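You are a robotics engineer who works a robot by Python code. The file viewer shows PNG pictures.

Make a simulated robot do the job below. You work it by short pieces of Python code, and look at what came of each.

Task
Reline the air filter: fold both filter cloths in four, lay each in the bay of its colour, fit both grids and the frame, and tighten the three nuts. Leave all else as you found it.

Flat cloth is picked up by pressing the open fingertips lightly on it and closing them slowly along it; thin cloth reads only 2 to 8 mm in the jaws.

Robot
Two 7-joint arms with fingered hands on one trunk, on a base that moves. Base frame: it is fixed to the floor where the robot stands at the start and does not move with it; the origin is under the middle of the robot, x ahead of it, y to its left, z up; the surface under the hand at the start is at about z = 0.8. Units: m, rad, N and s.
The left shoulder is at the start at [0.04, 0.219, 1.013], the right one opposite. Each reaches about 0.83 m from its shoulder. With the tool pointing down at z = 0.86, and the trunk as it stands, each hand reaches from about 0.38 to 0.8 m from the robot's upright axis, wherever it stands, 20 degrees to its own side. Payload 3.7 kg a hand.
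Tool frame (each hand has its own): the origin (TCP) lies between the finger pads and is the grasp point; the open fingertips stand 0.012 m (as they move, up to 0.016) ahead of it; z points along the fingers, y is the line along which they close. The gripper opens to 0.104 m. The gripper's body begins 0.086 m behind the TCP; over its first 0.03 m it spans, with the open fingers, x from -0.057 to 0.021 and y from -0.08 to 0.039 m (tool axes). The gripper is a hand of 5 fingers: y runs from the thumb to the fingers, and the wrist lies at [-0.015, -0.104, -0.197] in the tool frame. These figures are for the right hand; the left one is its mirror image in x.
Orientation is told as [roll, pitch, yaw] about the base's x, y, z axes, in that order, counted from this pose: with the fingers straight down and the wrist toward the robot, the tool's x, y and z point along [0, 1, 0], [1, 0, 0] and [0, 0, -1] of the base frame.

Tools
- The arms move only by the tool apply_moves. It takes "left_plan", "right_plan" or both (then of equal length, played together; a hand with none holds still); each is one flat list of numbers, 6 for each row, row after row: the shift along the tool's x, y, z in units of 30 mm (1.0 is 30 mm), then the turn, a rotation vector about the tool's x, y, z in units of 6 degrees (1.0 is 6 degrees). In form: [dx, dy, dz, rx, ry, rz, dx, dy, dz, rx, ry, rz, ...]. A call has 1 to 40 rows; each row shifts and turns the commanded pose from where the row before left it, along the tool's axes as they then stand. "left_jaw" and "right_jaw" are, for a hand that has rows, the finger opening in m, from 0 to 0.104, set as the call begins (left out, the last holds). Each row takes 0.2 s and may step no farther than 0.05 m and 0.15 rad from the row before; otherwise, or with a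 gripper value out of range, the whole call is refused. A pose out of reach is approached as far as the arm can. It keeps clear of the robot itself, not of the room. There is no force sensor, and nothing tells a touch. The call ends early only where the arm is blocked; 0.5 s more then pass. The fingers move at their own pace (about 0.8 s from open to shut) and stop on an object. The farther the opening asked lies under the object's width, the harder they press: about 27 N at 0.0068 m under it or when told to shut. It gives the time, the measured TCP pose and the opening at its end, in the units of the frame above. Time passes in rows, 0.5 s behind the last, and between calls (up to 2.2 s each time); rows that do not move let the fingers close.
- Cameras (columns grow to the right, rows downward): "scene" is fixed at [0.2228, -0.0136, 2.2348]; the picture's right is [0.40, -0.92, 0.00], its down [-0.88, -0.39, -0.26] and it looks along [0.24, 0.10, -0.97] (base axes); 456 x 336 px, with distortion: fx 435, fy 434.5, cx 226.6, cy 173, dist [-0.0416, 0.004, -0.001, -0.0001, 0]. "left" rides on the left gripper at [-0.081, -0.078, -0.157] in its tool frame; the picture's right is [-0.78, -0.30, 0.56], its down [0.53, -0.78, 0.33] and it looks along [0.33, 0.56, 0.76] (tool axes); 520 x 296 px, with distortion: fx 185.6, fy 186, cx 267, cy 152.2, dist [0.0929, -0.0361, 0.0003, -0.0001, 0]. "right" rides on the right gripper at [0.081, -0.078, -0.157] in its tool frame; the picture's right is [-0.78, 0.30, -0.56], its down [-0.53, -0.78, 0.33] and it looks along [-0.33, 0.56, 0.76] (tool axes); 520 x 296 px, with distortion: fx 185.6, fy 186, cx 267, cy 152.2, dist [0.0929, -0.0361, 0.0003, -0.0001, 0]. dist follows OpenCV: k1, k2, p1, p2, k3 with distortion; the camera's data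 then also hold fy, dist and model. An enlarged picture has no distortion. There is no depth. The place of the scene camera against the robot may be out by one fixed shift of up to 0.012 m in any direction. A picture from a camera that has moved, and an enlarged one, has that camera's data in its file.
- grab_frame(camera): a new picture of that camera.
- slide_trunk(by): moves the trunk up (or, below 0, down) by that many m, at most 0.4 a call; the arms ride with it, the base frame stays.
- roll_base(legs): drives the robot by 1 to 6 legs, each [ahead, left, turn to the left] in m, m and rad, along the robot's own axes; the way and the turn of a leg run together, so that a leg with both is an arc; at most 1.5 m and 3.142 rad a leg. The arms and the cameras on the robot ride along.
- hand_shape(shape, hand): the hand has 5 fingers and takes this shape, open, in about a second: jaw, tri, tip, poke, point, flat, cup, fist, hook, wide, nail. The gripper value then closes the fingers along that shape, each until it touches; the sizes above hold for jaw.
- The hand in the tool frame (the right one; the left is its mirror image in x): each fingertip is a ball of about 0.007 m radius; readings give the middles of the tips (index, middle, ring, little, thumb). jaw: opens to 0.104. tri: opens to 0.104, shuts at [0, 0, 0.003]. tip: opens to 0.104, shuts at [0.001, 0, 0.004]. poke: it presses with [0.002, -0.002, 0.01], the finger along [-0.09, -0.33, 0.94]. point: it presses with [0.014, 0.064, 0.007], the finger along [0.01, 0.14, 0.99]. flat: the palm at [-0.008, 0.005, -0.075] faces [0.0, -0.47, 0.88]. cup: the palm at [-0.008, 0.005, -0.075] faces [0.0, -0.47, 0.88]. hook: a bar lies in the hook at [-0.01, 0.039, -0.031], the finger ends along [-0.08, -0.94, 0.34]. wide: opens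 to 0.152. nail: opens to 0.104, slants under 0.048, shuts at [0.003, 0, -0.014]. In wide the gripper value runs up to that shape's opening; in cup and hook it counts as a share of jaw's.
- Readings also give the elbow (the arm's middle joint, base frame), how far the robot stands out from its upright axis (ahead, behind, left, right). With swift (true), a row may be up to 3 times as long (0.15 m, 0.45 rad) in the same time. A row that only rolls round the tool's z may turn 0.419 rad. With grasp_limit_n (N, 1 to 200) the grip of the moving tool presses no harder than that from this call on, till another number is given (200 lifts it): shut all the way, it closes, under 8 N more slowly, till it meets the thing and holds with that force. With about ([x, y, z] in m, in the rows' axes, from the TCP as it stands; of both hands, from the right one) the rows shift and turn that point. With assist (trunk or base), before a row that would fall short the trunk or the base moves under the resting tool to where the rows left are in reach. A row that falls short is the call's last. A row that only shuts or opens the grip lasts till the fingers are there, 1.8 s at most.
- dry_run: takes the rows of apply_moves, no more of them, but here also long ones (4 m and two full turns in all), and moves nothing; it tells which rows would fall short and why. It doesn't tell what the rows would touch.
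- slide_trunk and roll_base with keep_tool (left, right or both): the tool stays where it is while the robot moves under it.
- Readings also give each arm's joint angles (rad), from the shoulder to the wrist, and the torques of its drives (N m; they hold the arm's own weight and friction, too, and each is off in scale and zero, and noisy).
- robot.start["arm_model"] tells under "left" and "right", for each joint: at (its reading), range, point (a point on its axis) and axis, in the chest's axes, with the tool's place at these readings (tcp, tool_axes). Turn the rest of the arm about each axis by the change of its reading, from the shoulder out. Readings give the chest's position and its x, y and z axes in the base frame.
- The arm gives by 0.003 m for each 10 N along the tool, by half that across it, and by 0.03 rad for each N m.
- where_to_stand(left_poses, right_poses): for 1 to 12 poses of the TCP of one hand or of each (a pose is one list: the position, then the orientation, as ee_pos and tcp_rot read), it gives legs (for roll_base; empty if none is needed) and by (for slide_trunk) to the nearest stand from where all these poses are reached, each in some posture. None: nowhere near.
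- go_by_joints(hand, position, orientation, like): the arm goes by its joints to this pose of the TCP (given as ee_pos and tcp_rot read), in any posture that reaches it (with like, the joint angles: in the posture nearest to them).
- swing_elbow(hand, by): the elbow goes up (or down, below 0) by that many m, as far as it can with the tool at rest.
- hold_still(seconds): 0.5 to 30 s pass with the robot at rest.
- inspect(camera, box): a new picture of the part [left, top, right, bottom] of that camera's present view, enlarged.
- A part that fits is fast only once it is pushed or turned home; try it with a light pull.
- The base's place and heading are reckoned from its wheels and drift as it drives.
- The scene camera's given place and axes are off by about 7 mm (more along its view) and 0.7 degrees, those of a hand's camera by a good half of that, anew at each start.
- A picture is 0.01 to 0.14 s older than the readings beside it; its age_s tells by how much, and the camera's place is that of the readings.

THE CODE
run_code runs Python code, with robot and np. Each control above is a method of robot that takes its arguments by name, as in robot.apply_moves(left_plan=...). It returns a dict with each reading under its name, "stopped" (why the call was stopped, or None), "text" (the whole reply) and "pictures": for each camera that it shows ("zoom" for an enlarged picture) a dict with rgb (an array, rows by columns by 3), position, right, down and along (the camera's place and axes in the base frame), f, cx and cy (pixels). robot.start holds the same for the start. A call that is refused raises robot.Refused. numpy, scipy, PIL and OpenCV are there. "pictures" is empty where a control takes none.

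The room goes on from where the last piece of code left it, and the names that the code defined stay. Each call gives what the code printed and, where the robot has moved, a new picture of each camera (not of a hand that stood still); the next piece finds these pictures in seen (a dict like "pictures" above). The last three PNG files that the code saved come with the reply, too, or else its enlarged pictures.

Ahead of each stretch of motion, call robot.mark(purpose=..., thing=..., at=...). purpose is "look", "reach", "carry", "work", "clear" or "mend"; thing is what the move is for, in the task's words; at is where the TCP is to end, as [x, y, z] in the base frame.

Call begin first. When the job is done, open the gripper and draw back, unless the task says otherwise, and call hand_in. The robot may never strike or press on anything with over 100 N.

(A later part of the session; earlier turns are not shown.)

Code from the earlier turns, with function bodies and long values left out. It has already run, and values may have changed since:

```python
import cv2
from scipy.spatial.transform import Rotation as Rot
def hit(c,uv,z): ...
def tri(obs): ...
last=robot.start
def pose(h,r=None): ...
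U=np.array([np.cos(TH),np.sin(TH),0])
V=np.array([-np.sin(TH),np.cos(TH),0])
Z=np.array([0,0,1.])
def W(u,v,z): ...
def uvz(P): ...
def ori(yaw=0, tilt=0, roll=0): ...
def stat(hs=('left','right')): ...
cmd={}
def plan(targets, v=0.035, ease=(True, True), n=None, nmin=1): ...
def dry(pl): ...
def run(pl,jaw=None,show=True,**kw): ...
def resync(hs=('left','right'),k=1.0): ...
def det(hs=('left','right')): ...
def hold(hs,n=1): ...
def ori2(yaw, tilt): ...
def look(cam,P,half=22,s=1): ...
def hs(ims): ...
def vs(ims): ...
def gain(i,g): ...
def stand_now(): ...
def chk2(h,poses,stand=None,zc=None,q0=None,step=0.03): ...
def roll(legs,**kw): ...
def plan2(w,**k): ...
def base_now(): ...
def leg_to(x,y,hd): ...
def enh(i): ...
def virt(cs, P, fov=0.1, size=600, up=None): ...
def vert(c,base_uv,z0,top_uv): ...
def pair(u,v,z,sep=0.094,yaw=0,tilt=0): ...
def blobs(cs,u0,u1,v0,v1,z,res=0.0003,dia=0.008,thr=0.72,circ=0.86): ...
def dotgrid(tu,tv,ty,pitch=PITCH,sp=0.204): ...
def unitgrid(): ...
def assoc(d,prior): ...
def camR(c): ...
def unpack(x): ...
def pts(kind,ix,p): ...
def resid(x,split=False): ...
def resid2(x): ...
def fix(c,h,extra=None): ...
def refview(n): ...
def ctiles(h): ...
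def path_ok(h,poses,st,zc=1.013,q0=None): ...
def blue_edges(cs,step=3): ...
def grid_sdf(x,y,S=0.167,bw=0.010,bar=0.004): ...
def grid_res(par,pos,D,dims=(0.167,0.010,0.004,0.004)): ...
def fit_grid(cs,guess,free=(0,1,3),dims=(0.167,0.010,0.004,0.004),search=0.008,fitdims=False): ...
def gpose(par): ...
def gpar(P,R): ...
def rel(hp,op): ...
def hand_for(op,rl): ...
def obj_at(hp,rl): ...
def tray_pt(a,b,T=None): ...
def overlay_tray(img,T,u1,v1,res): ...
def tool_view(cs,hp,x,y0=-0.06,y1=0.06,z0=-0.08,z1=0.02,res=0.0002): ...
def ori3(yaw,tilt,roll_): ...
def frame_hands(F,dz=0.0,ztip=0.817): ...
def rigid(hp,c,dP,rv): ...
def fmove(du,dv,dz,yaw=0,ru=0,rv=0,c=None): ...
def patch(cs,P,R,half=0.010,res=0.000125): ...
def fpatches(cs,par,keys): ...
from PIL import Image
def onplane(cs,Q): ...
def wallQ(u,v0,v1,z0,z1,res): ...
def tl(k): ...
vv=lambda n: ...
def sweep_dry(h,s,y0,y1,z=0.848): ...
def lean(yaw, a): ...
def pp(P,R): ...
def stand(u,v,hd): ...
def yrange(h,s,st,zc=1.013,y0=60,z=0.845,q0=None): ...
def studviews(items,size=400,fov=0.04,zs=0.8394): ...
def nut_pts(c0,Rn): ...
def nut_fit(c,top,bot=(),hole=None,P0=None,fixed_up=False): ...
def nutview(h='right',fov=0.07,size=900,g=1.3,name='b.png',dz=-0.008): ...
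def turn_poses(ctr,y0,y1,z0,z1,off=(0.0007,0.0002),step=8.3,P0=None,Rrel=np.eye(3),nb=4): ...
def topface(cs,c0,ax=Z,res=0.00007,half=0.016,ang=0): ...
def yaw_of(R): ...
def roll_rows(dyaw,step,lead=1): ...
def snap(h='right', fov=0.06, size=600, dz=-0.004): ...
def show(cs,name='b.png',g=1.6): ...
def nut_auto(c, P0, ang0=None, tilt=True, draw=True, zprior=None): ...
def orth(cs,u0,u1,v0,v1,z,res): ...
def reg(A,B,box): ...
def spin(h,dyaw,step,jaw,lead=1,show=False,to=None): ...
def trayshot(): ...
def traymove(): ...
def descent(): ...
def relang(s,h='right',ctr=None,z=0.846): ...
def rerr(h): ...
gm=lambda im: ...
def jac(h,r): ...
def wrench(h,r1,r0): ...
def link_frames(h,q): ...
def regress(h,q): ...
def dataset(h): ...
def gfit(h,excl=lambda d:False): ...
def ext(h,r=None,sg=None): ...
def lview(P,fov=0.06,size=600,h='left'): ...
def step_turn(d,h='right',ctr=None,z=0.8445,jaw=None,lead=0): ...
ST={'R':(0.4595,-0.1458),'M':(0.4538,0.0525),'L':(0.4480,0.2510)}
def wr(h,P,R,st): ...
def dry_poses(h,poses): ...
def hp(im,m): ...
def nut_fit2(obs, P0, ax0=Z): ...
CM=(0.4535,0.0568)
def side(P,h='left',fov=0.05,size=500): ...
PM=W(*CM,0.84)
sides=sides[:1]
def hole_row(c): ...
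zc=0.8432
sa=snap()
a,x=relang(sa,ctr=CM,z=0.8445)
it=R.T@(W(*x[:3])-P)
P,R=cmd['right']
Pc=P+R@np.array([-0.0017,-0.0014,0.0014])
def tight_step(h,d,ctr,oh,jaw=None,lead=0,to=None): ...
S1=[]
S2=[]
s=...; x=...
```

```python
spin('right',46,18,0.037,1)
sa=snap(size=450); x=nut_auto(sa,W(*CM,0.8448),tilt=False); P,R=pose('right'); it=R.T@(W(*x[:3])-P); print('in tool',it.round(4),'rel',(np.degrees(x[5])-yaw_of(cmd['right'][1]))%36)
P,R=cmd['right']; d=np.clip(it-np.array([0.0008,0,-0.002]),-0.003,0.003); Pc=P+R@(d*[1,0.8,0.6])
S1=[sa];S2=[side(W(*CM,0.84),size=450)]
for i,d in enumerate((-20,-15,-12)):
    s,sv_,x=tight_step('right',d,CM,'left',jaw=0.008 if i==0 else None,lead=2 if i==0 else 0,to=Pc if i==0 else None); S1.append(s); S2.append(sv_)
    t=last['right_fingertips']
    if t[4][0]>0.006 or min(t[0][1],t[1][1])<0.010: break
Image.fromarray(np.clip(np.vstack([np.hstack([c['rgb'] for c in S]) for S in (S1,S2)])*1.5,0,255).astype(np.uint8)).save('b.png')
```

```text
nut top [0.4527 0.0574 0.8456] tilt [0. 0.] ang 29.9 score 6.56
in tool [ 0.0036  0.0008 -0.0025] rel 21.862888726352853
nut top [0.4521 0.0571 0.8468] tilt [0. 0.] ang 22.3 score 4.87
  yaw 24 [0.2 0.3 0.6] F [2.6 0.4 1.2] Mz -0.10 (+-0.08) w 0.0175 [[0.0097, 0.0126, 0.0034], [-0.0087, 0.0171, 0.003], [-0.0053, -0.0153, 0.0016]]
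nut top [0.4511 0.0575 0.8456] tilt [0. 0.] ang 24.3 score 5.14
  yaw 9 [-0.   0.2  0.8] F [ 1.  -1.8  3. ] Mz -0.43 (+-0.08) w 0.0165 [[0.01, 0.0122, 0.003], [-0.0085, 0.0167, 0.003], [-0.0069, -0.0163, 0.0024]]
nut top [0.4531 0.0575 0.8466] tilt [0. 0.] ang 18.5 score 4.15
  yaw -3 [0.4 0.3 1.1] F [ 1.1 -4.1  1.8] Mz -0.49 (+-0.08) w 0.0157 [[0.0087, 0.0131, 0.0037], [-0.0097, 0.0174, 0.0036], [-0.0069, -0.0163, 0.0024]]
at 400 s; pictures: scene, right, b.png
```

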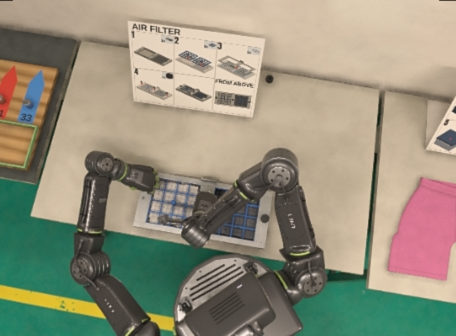

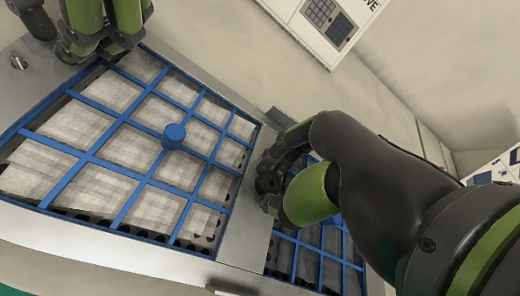

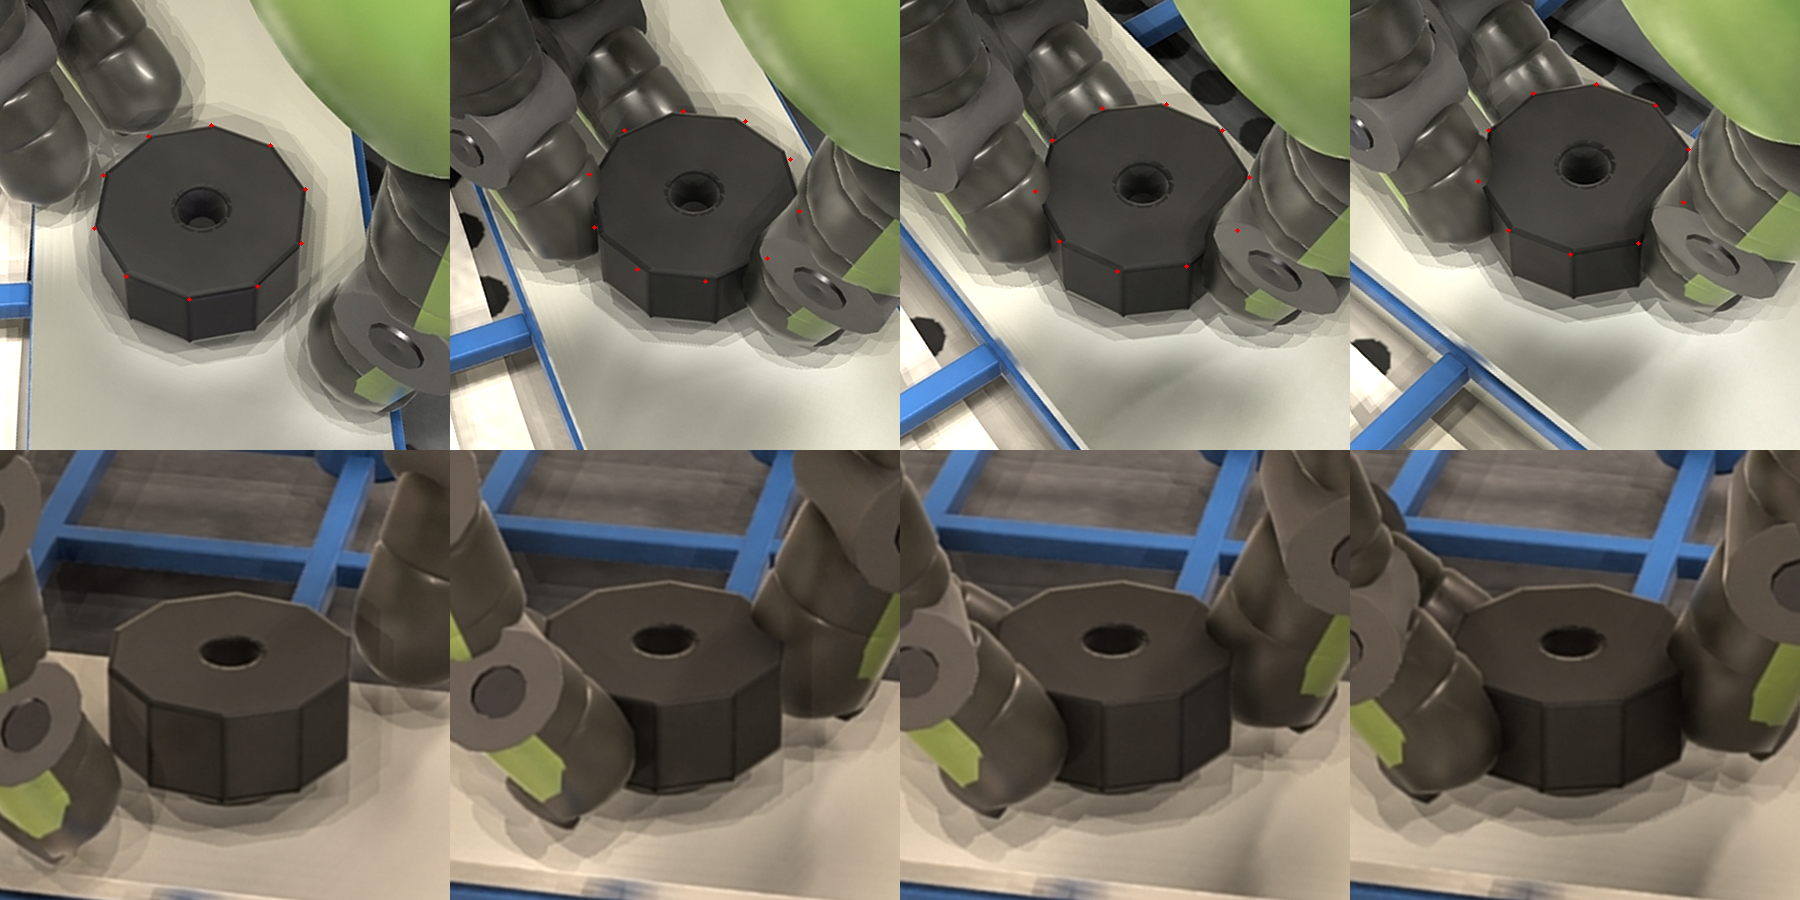

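```python
S1=S1[-1:];S2=S2[-1:]
for i,d in enumerate((-10,-10)):
    s,sv_,x=tight_step('right',d,CM,'left'); S1.append(s); S2.append(sv_)
    t=last['right_fingertips']
    if t[4][0]>-0.003 or min(t[0][1],t[1][1])<0.010: break
Image.fromarray(np.clip(np.vstack([np.hstack([c['rgb'] for c in S]) for S in (S1,S2)])*1.5,0,255).astype(np.uint8)).save('b.png')
```

```text
nut top [0.4525 0.0568 0.8446] tilt [0. 0.] ang 6.3 score 3.72
  yaw -13 [ 0.4 -0.1  1.3] F [ 0.4 -4.1  2.6] Mz -0.59 (+-0.08) w 0.0156 [[0.0087, 0.0131, 0.0037], [-0.0097, 0.0174, 0.0036], [-0.0058, -0.0163, 0.0023]]
nut top [0.4523 0.0581 0.8468] tilt [0. 0.] ang 30.5 score 2.67
  yaw -23 [ 0.4 -0.4  0.7] F [-13.1  -4.5   5. ] Mz -0.20 (+-0.08) w 0.0154 [[0.0065, 0.0094, 0.002], [-0.011, 0.0143, 0.0035], [0.0138, 0.0048, -0.0061]]
at 401 s; pictures: scene, right, b.png
```

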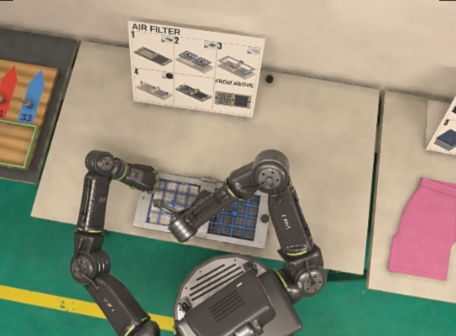

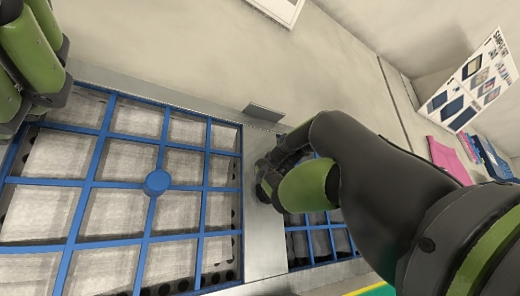

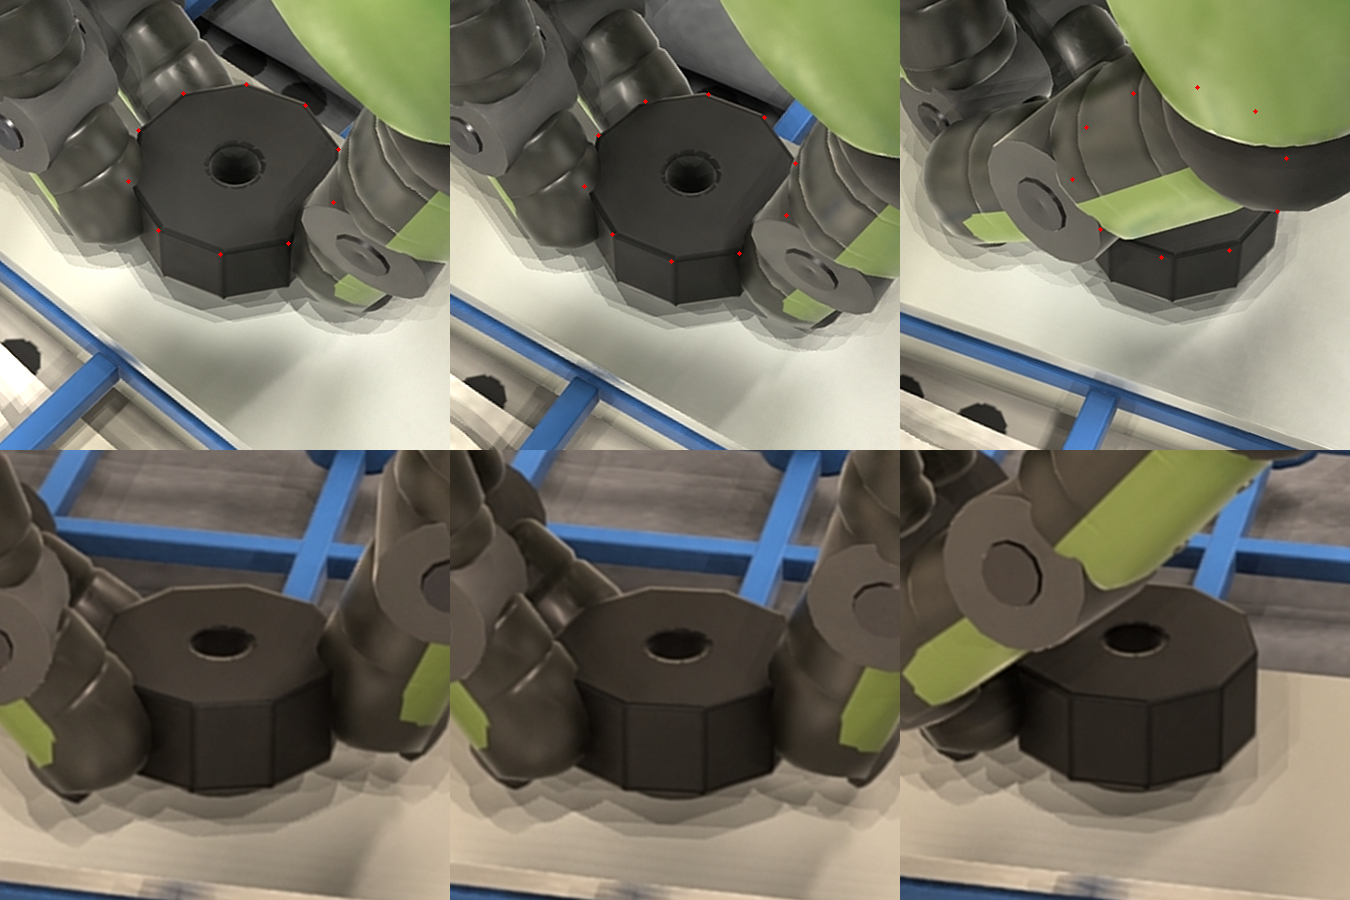

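```python
P,R=cmd['right']
robot.mark(purpose='clear',thing='second nut',at=[float(x) for x in P+0.04*Z])
pl=plan({'right':[(P+0.012*Z,R),(P+0.04*Z+0.01*U-0.012*V,ori(-15))]},v=0.014)
run(pl,jaw={'right':0.040}); det(['right']); print(ext('left'),traymove())
sm=side(W(*CM,0.84),size=600); x=nut_auto(sm,W(*CM,0.8445),tilt=True)
sr=lview(W(*CM,0.84),0.05,600,h='right'); x=nut_auto(sr,W(*CM,0.8445),tilt=True)
sl=lview(W(*ST['L'],0.8394),0.05,600); cv2.drawMarker(sl['rgb'],(300,300),(255,0,0),cv2.MARKER_CROSS,12,1)
show([sm,sr,sl],g=1.4)
```

```text
t 403.3 base [0.1532, -0.0926, 0.944] chest [0.1516, -0.0915, 1.0098]
  left uvz [0.4723 0.2503 0.8405] w 0.0057  err(uvz mm) [ 0.3 -1.2  6.5] rot [ 0.1 -0.2 -0.1]
  right uvz [0.4637 0.0454 0.8833] w 0.0406  err(uvz mm) [1.2 0.3 1.2] rot [-0.1 -0.1  0.4]
right fk [0.4606 0.0442 0.8846] tq [11.91, 0.03, 4.42, -2.61, -0.31, -0.7, 0.11] tips [[0.0088, 0.0274, 0.0042], [-0.009, 0.0281, 0.0037], [-0.0254, -0.0072, -0.0548], [-0.0357, -0.0076, -0.0617], [-0.0003, -0.0276, 0.0033]]
F [  3.1  -0.3 -13.1] Mz -0.00 (+-0.09) (0, 1, 0.58)
nut top [0.4522 0.057  0.843 ] tilt [-0.8 -0.4] ang 3.0 score 5.34
nut top [0.4528 0.0572 0.8456] tilt [ 0.2 -0.5] ang 2.4 score 6.94
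at 403 s; pictures: scene, right, b.png
```

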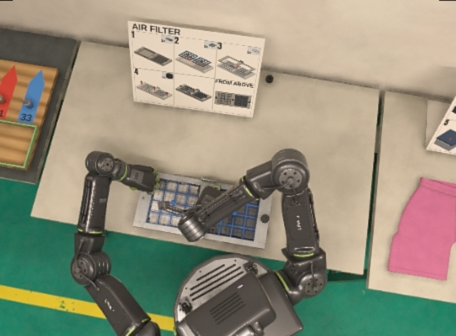

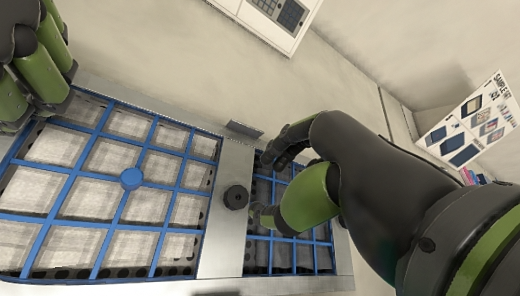

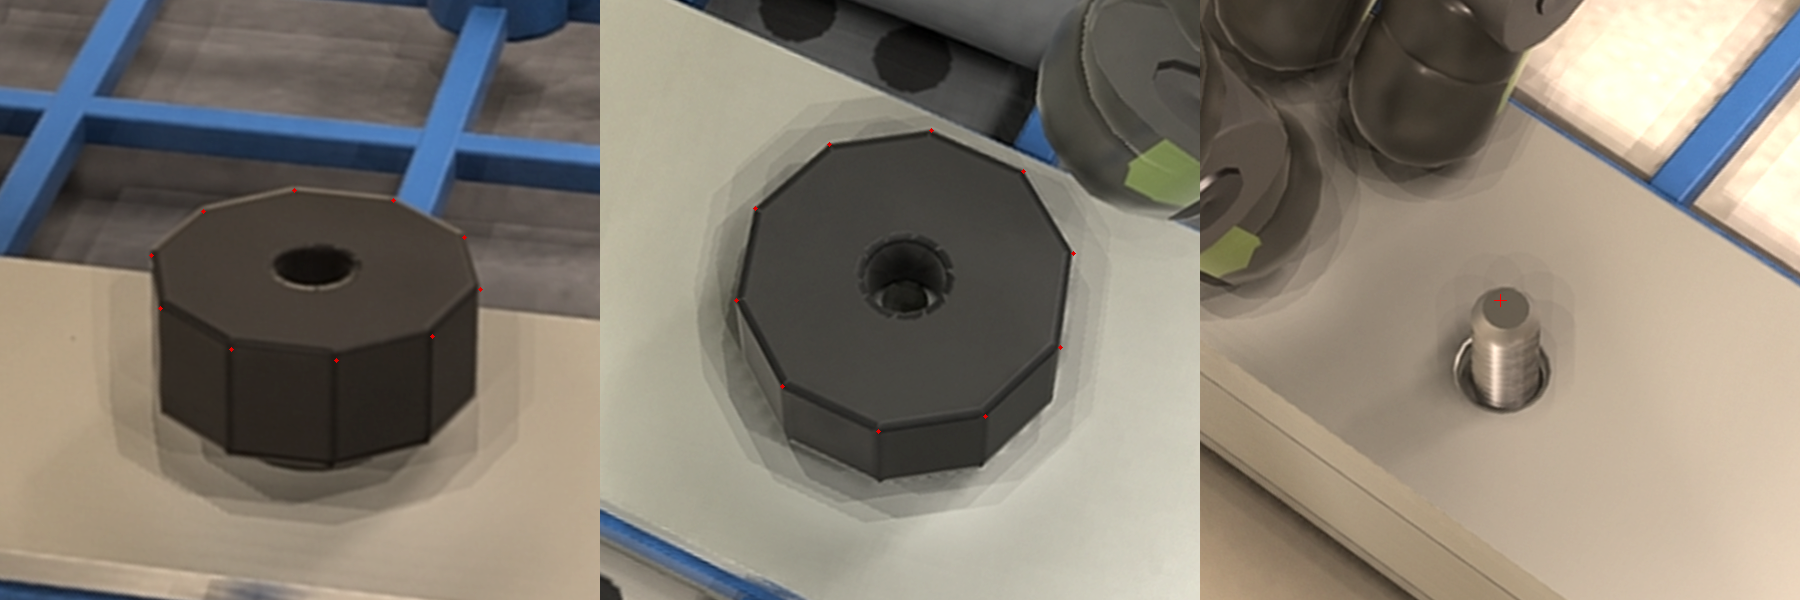

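```python
ST['M']=(0.4526,0.0571); ST['L']=tuple(uvz(hit(sl,np.array((306,307.)),0.8394))[:2]); print(ST['L'])
def boxpts(lo,hi,n=4): return np.array(np.meshgrid(*[np.linspace(a,b,n) for a,b in zip(lo,hi)])).reshape(3,-1).T
def cyl(c,ax,r,L,n=12):
    ax=np.array(ax,float); ax/=np.linalg.norm(ax); e1=np.cross(ax,[1,0,0]); e1/=np.linalg.norm(e1); e2=np.cross(ax,e1)
    return np.array([np.array(c)+t*ax+r*(np.cos(a)*e1+np.sin(a)*e2) for t in np.linspace(-L,L,5) for a in np.linspace(0,6.28,n,endpoint=False)])
HP=np.vstack([boxpts((-0.019,0.02,-0.08),(0.02,0.06,-0.005)),boxpts((-0.017,0.02,-0.005),(0.017,0.04,0.011)),boxpts((-0.01,-0.05,-0.07),(0.012,-0.02,0.011)),
  boxpts((-0.055,-0.015,-0.085),(-0.018,0.04,-0.035)),boxpts((-0.058,-0.08,-0.116),(0.024,0.039,-0.08)),cyl((-0.015,-0.075,-0.16),(0,-0.55,-0.83),0.05,0.06),boxpts((0.055,-0.105,-0.185),(0.11,-0.055,-0.135))])
def clear(P,R):
    Q=np.array([uvz(p) for p in P+HP@R.T])
    a=np.array([0.809,0.802]); b=np.array([0.965,1.062]); d=(b-a)/np.linalg.norm(b-a); q=Q[:,[0,2]]-a
    t=np.clip(q@d,0,np.linalg.norm(b-a)); dist=np.linalg.norm(q-t[:,None]*d,axis=1); dv=np.clip(-0.040-Q[:,1],0,None)
    return np.hypot(dist,dv).min(),1.025-Q[:,0].max()
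N3=W(0.9599,-0.0703,0.8108); R3=lean(72,15); G3=N3-R3@np.array([0.0003,0,0.0034])
Ph=G3+0.026*Z-0.004*U-0.006*V
way=[(W(0.60,-0.05,0.90),ori(20)),(W(0.78,-0.125,0.875),lean(60,9)),(W(0.915,-0.122,0.848),R3),(Ph,R3)]
pl=plan({'right':way,'left':[(W(0.472,0.256,0.87),ori(-88)),(W(0.455,0.33,0.895),ori(-75)),(W(0.445,0.38,0.895),ori(-64)),(W(0.44,0.40,0.895),ori(-60))]},v=0.04)
print(len(pl['right']))
print([tuple(np.round(clear(*p),3).tolist()) for p in pl['right'][8:]],clear(G3,R3))
r=dry(pl); dry_poses('right',way+[(G3,R3)])
```

```text
(np.float64(0.4444813914852562), np.float64(0.2548286181718989))
21
[(0.144, 0.321), (0.126, 0.296), (0.109, 0.272), (0.092, 0.247), (0.075, 0.222), (0.058, 0.196), (0.041, 0.167), (0.023, 0.134), (0.019, 0.099), (0.014, 0.067), (0.019, 0.039), (0.011, 0.023), (0.018, 0.015)] (np.float64(0.028492672029688883), np.float64(0.011390191497770985))
every row is in reach
left fingertips at the last pose, as now bent (base frame): [[0.336, 0.481, 0.891], [0.349, 0.493, 0.891], [0.36, 0.504, 0.895], [0.374, 0.513, 0.908], [0.328, 0.499, 0.892]]
right fingertips at the last pose, as now bent (base frame): [[0.941, 0.183, 0.834], [0.958, 0.183, 0.839], [0.956, 0.148, 0.9], [0.965, 0.146, 0.909], [0.946, 0.128, 0.837]]
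right every row is in reach
at 403 s; pictures: scene
```

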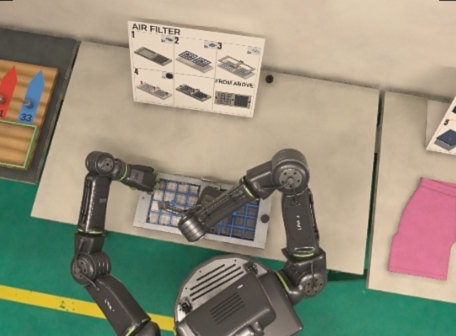

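```python
Ph=G3+0.023*Z-0.003*U-0.005*V
way=[(W(0.60,-0.055,0.90),ori(20)),(W(0.78,-0.14,0.875),lean(60,9)),(W(0.925,-0.135,0.845),R3),(W(0.948,-0.105,0.839),R3),(Ph,R3)]
pl=plan({'right':way,'left':[(W(0.472,0.256,0.87),ori(-88)),(W(0.455,0.33,0.895),ori(-75)),(W(0.445,0.38,0.895),ori(-64)),(W(0.442,0.392,0.895),ori(-61.5)),(W(0.44,0.40,0.895),ori(-60))]},v=0.038)
print(len(pl['right']),[tuple(np.round(clear(*p),3).tolist()) for p in pl['right'][14:]])
r=dry(pl)
if 'every row is in reach' in r['text']:
    robot.mark(purpose='reach',thing='third nut',at=[float(x) for x in G3])
    run(pl); print(ext('right'))
    c=lview(N3,0.07,700,h='right'); x=nut_auto(c,N3+0.0052*Z,tilt=False); P,R=pose('right'); print('nut - tcp',uvz(W(*x[:3])-P).round(4))
    lv=lview(W(0.93,-0.07,0.88),0.25,700)
    show([c,lv],g=1.3)
```

```text
23 [(0.071, 0.198), (0.056, 0.172), (0.04, 0.141), (0.034, 0.107), (0.028, 0.075), (0.034, 0.047), (0.019, 0.024), (0.019, 0.017), (0.021, 0.014)]
every row is in reach
left fingertips at the last pose, as now bent (base frame): [[0.336, 0.481, 0.891], [0.349, 0.493, 0.891], [0.36, 0.504, 0.895], [0.374, 0.513, 0.908], [0.328, 0.499, 0.892]]
right fingertips at the last pose, as now bent (base frame): [[0.942, 0.185, 0.831], [0.959, 0.184, 0.835], [0.957, 0.149, 0.897], [0.966, 0.148, 0.906], [0.947, 0.129, 0.834]]
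t 409.1 base [0.1532, -0.0926, 0.944] chest [0.1559, -0.0883, 1.0111]
  left uvz [0.4401 0.3988 0.8955] w 0.0042  err(uvz mm) [ 0.1 -1.2  0.5] rot [ 0.1  0.3 -0. ]
  right uvz [ 0.9588 -0.0696  0.8349] w 0.0406  err(uvz mm) [ 2.5  5.5 -2.3] rot [-0.1  0.2  0.5]
F [-0.4  0.   0.5] Mz -0.03 (+-0.10)
nut top [ 0.9602 -0.0683  0.8159] tilt [0. 0.] ang 2.7 score 6.33
nut - tcp [ 0.0013  0.0013 -0.019 ]
at 409 s; pictures: scene, right, left, b.png
```

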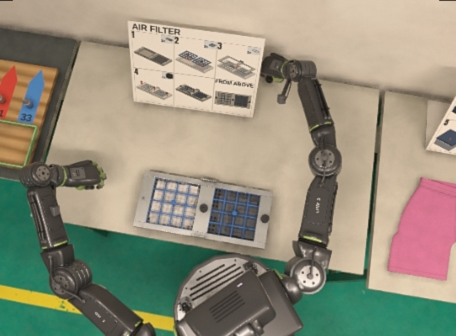

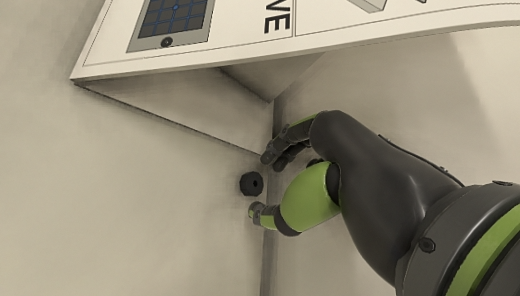

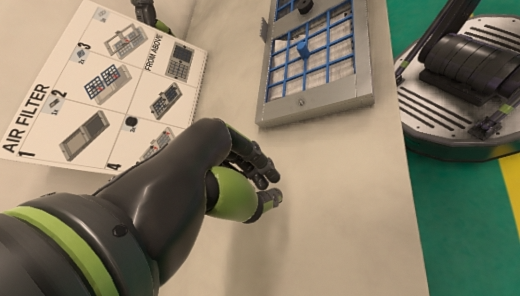

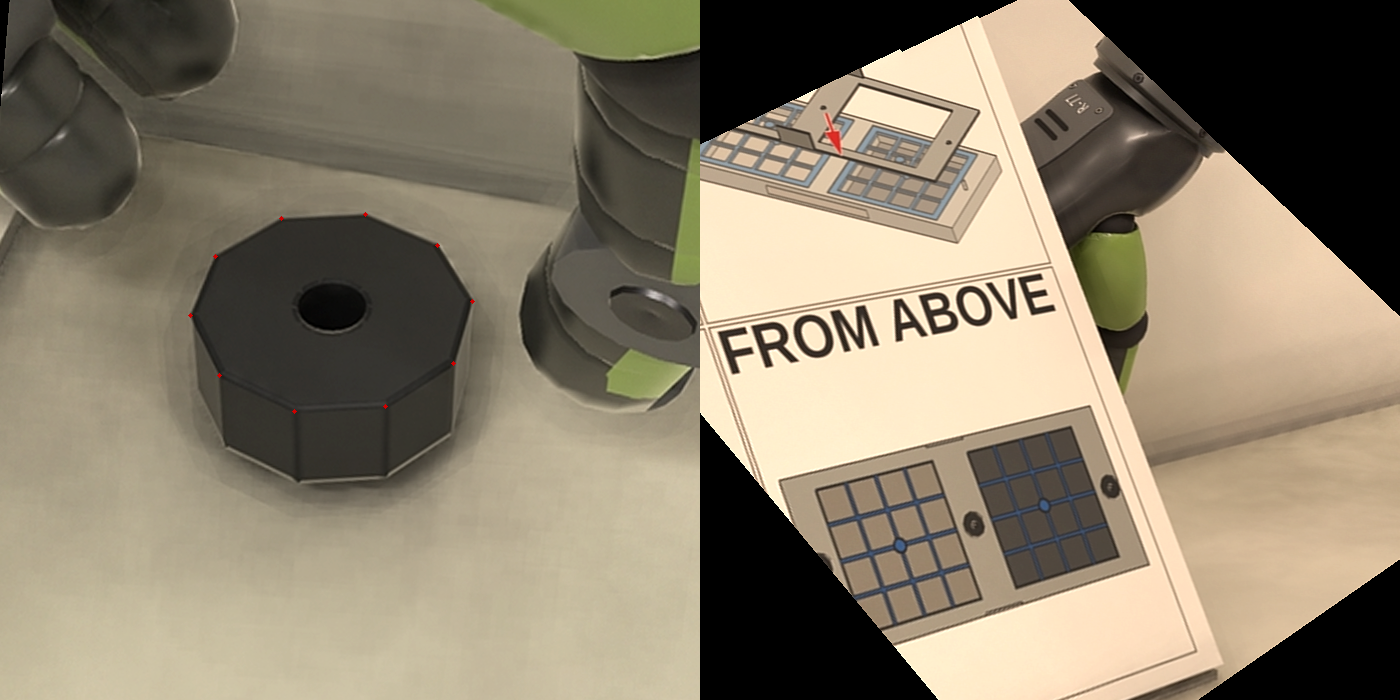

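```python
resync(['right'],0.85)
P,R=cmd['right']; Pg=P+W(0.002,0.001,-0.0205)
pl=plan({'right':[(Pg,R)]},v=0.011); print(len(pl['right']))
run(pl); print(ext('right'))
c0_=lview(N3,0.06,600,h='right'); x=nut_auto(c0_,N3+0.0052*Z,tilt=False); P,R=pose('right'); print('body centre in tool',(R.T@(W(*x[:3])-0.0052*Z-P)).round(4))
run(hold(['right'],2),jaw={'right':0.0195}); det(['right'])
c1_=lview(N3,0.06,600,h='right'); x=nut_auto(c1_,N3+0.0052*Z,tilt=True); P,R=pose('right'); print('body centre in tool',(R.T@(W(*x[:3])-0.0052*Z-P)).round(4))
show([c0_,c1_])
```

```text
4
t 410.1 base [0.1532, -0.0926, 0.944] chest [0.1559, -0.0883, 1.011]
  left uvz [0.4401 0.3989 0.8954] w 0.0042  err(uvz mm) [ 0.1 -1.1  0.4] rot [ 0.1  0.3 -0. ]
  right uvz [ 0.9614 -0.0694  0.8163] w 0.0406  err(uvz mm) [1.  0.  1.6] rot [-0.   0.   0.1]
F [ 0.4  0.6 -0.2] Mz 0.03 (+-0.10)
nut top [ 0.9607 -0.0688  0.8166] tilt [0. 0.] ang 4.1 score 5.37
body centre in tool [0.0022 0.0004 0.0045]
t 411.6 base [0.1532, -0.0926, 0.944] chest [0.1559, -0.0882, 1.0111]
  left uvz [0.4401 0.399  0.8954] w 0.0042  err(uvz mm) [ 0.1 -1.   0.4] rot [ 0.1  0.3 -0. ]
  right uvz [ 0.9614 -0.0691  0.8164] w 0.0205  err(uvz mm) [1.  0.3 1.7] rot [-0.   0.   0.1]
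right fk [ 0.9601 -0.0692  0.8185] tq [17.38, -1.43, 3.92, -1.26, 0.43, 0.56, 0.04] tips [[0.0087, 0.0167, 0.0048], [-0.0095, 0.0162, 0.0042], [-0.0255, -0.0068, -0.0606], [-0.036, -0.0068, -0.0678], [0.0007, -0.0163, 0.0021]]
nut top [ 0.9614 -0.069   0.8161] tilt [-2.  -4.2] ang 0.7 score 4.09
body centre in tool [0.0015 0.0001 0.0053]
at 412 s; pictures: scene, right, b.png
```

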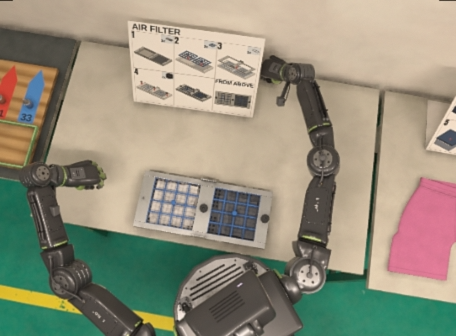

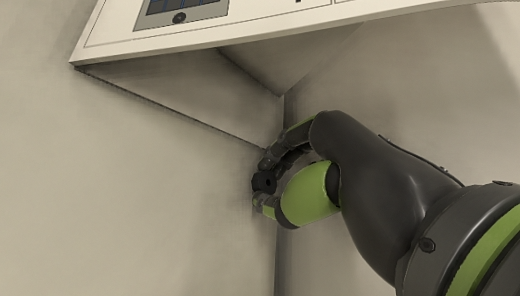

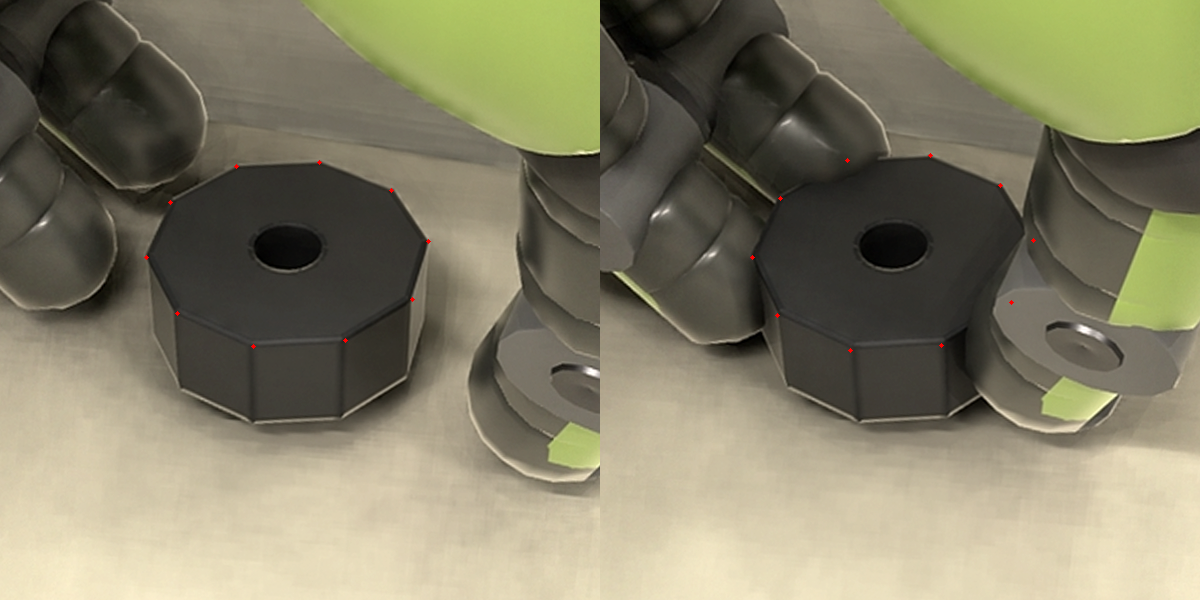

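```python
P,R=cmd['right']
robot.mark(purpose='carry',thing='third nut',at=[float(x) for x in W(*ST['L'],0.847)])
way=[(P+W(-0.002,-0.003,0.010),R),(W(0.948,-0.105,0.829),R),(W(0.92,-0.133,0.832),R),(W(0.84,-0.14,0.84),R)]
pl=plan({'right':way},v=0.028,ease=(True,False)); print(len(pl['right']),[tuple(np.round(clear(*p),3).tolist()) for p in pl['right']])
run(pl); det(['right'])
P,R=pose('right'); c1_=lview(P-0.003*Z,0.06,800,h='right'); x=nut_auto(c1_,P+0.0*Z,tilt=True,draw=False); print('top in tool',(R.T@(W(*x[:3])-P)).round(4))
show([c1_])
```

```text
7 [(0.025, 0.012), (0.022, 0.018), (0.026, 0.03), (0.035, 0.051), (0.028, 0.074), (0.032, 0.101), (0.037, 0.131)]
t 413.7 base [0.1532, -0.0926, 0.944] chest [0.1558, -0.0892, 1.0102]
  left uvz [0.4403 0.3991 0.895 ] w 0.0042  err(uvz mm) [ 0.3 -0.9  0. ] rot [ 0.1  0.3 -0. ]
  right uvz [ 0.8402 -0.1429  0.8397] w 0.0205  err(uvz mm) [ 0.2 -2.9 -0.3] rot [-0.   0.   0.1]
right fk [ 0.8393 -0.144   0.8417] tq [10.3, -6.87, 7.68, -0.59, 0.21, 0.61, 0.02] tips [[0.0087, 0.0167, 0.0048], [-0.0095, 0.0162, 0.0042], [-0.0254, -0.0052, -0.0626], [-0.037, -0.0054, -0.0689], [-0.0007, -0.0181, 0.0032]]
nut top [ 0.8396 -0.1432  0.8404] tilt [-1.2 -4.4] ang 2.3 score 5.2
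top in tool [ 0.0003 -0.0005 -0.0008]
at 414 s; pictures: scene, right, b.png
```

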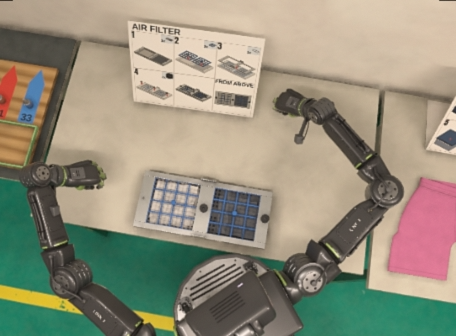

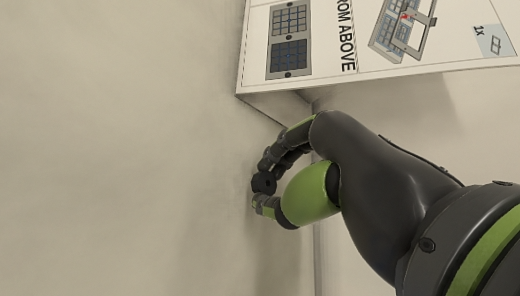

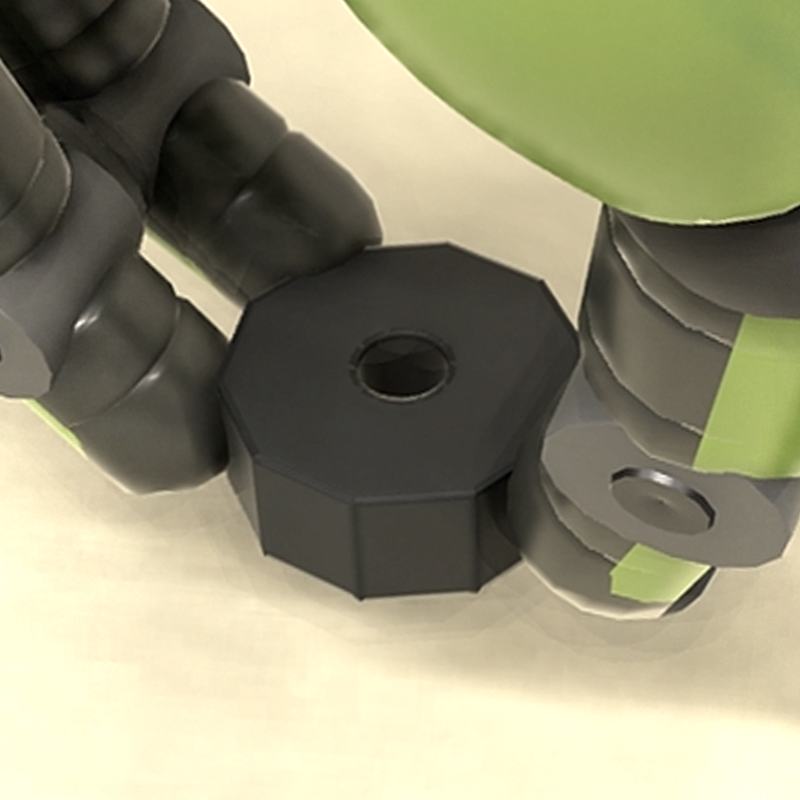

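```python
c0,ax=nut_fit2([(c1_,[(448,243),(543,281),(580,349),(476,494),(356,500),(256,458),(219,381),(249,303)],[(361,599),(477,591),(265,555)],np.array((403,365.)))],W(*x[:3]))
P,R=pose('right'); axt=R.T@ax; topt=R.T@(c0-P); print(axt.round(3),topt.round(4))
def upright(R,axt):
    a=R@axt; k=np.cross(a,Z); return Rot.from_rotvec(k/np.linalg.norm(k)*np.arcsin(np.linalg.norm(k))).as_matrix()@R
RL=upright(lean(105,15),axt)
Ph=W(*ST['L'],0.878)-RL@topt
way=[(W(0.74,-0.125,0.872),lean(76,14)),(W(0.60,0.0,0.90),lean(88,14)),(W(0.485,0.18,0.895),lean(101,14)),(Ph,RL)]
pl=plan({'right':way},v=0.046); print(len(pl['right']),[round(float(clear(*p)[0]),3) for p in pl['right']])
r=dry(pl); dry_poses('right',way+[(Ph-0.032*Z,RL)])
if 'every row is in reach' in r['text']:
    run(pl); det(['right'])
    P,R=pose('right'); cn=lview(P-0.016*Z,0.075,800,h='right'); lv=lview(W(*ST['L'],0.858),0.075,800)
    show([cn,lv],g=1.3)
```

```text
top [ 0.84   -0.1432  0.8404] axis [-0.057  0.023  0.998] ang 2.9 shift [0. 0.] rms 2.44
[-0.196  0.003 -0.981] [-0.0001 -0.0003 -0.0007]
16 [0.038, 0.048, 0.072, 0.102, 0.129, 0.16, 0.189, 0.215, 0.238, 0.26, 0.278, 0.295, 0.312, 0.326, 0.333, 0.337]
every row is in reach
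right fingertips at the last pose, as now bent (base frame): [[0.356, 0.363, 0.874], [0.372, 0.372, 0.877], [0.385, 0.353, 0.946], [0.394, 0.358, 0.954], [0.381, 0.336, 0.876]]
right every row is in reach
t 418.1 base [0.1532, -0.0926, 0.944] chest [0.1533, -0.088, 1.0088]
  left uvz [0.4406 0.4001 0.8947] w 0.0042  err(uvz mm) [ 0.6  0.1 -0.3] rot [ 0.   0.3 -0. ]
  right uvz [0.4431 0.2561 0.8811] w 0.0204  err(uvz mm) [-1.3  0.9  3.8] rot [0.2 0.1 0.2]
right fk [0.4418 0.2546 0.8812] tq [15.74, 0.63, 6.72, -2.15, -0.3, 0.55, 0.06] tips [[0.0087, 0.0167, 0.0048], [-0.0095, 0.0162, 0.0042], [-0.0252, -0.0082, -0.061], [-0.0358, -0.0076, -0.0654], [0.0013, -0.0173, 0.0033]]
at 418 s; pictures: scene, right, b.png
```

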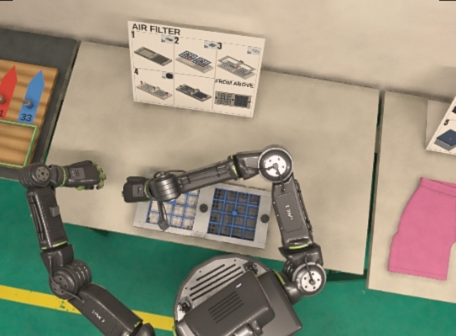

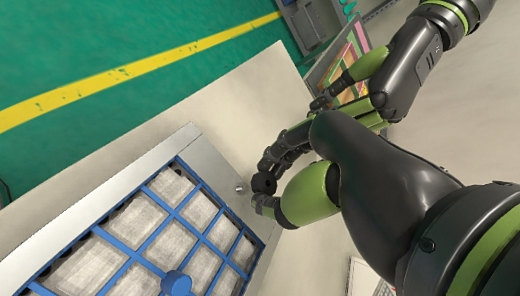

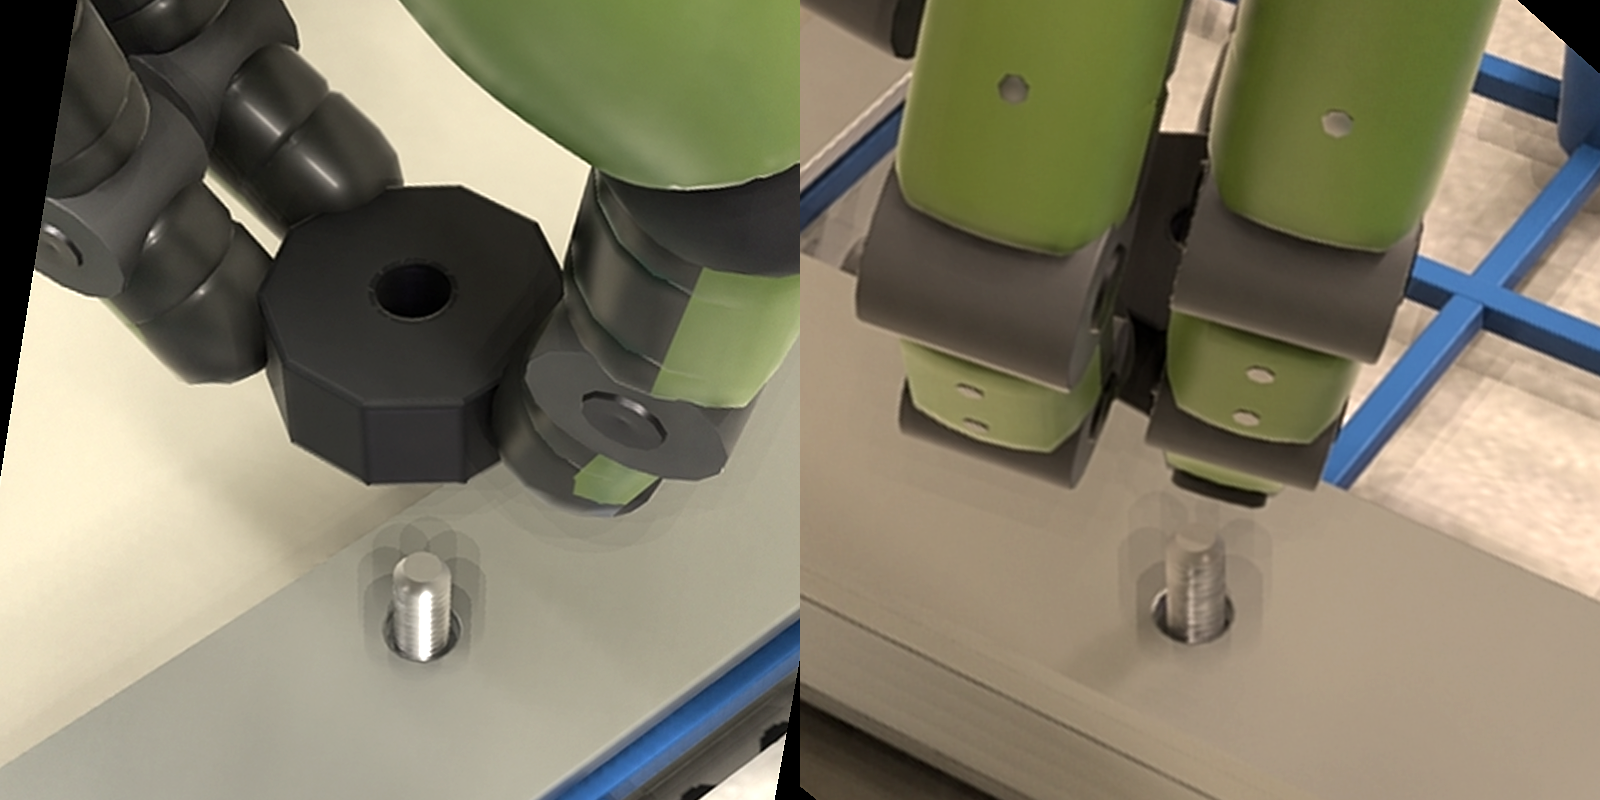

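```python
P,R=pose('right')
c0,ax=nut_fit2([(cn,[(462,185),(538,222),(563,286),(462,406),(363,404),(284,364),(259,299),(288,237)],[(367,483),(466,483),(291,440)],np.array((413,290.)))],P+R@topt)
print('in tool',(R.T@(c0-P)).round(4),(R.T@ax).round(3))
pn,e=tri([(cn,np.array((413,290.))),(lv,np.array((407,228.)))]); ps,e2=tri([(cn,np.array((423,567.))),(lv,np.array((396,545.)))])
print('nut',uvz(pn).round(4),e,'stud',uvz(ps).round(4),e2,'stud mono',uvz(hit(cn,np.array((423,567.)),0.8394)).round(4))
print('boss',uvz(pn-0.016*ax).round(4),uvz(c0-0.016*ax).round(4))
```

```text
top [0.4434 0.2546 0.8804] axis [-0.063  0.005  0.998] ang 34.1 shift [0. 0.] rms 2.34
in tool [ 0.0002 -0.0015  0.0007] [-0.138  0.027 -0.99 ]
nut [0.4437 0.2551 0.8798] [0.0001338806246948856, 0.0001338806246948483] stud [0.4451 0.2553 0.8388] [0.000461380939140219, 0.0004613809391402258] stud mono [0.4453 0.255  0.8394]
boss [0.4447 0.255  0.8639] [0.4445 0.2546 0.8644]
at 418 s; pictures: none, as the robot has not moved
```

```python
Pm_,Rm_=pose('right'); Pc,Rc=cmd['right']
boss=pn-0.016*ax; dR=Rot.from_rotvec(V*np.radians(3.0)).as_matrix()
dP=(boss+dR@(Pm_-boss))-Pm_+W(0.0005,0.0003,0)
P1=Pc+dP; R1=dR@Rc; print(uvz(dP).round(4))
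pl=plan({'right':[(P1-0.014*Z,R1),(P1-0.0325*Z,R1)]},v=0.008); print(len(pl['right']))
run(pl); det(['right']); print(ext('right'))
CL=(0.4451,0.2552)
P,R=pose('right'); cn=lview(W(*CL,0.842),0.06,700,h='right'); x=nut_auto(cn,W(*CL,0.849),tilt=True); lv=lview(W(*CL,0.84),0.06,700)
show([cn,lv],g=1.3)
```

```text
[0.0014 0.0003 0.0001]
7
t 420.0 base [0.1532, -0.0926, 0.944] chest [0.1532, -0.0885, 1.0088]
  left uvz [0.4405 0.3999 0.8949] w 0.0042  err(uvz mm) [ 0.5 -0.1 -0.1] rot [ 0.1  0.2 -0. ]
  right uvz [0.4443 0.2566 0.8485] w 0.018  err(uvz mm) [-1.5  1.2  3.7] rot [ 0.1 -0.2  0.2]
right fk [0.443  0.255  0.8501] tq [14.46, -0.68, 6.33, -2.05, -0.22, 0.55, 0.0] tips [[0.0088, 0.0166, 0.0038], [-0.0095, 0.0162, 0.0042], [-0.0252, -0.0067, -0.0593], [-0.036, -0.0085, -0.065], [0.0011, -0.0191, 0.0032]]
F [-0.7  2.  -2.4] Mz 0.06 (+-0.10)
nut top [0.4459 0.255  0.849 ] tilt [ 0.4 -1.2] ang 34.0 score 4.6
at 420 s; pictures: scene, right, b.png
```

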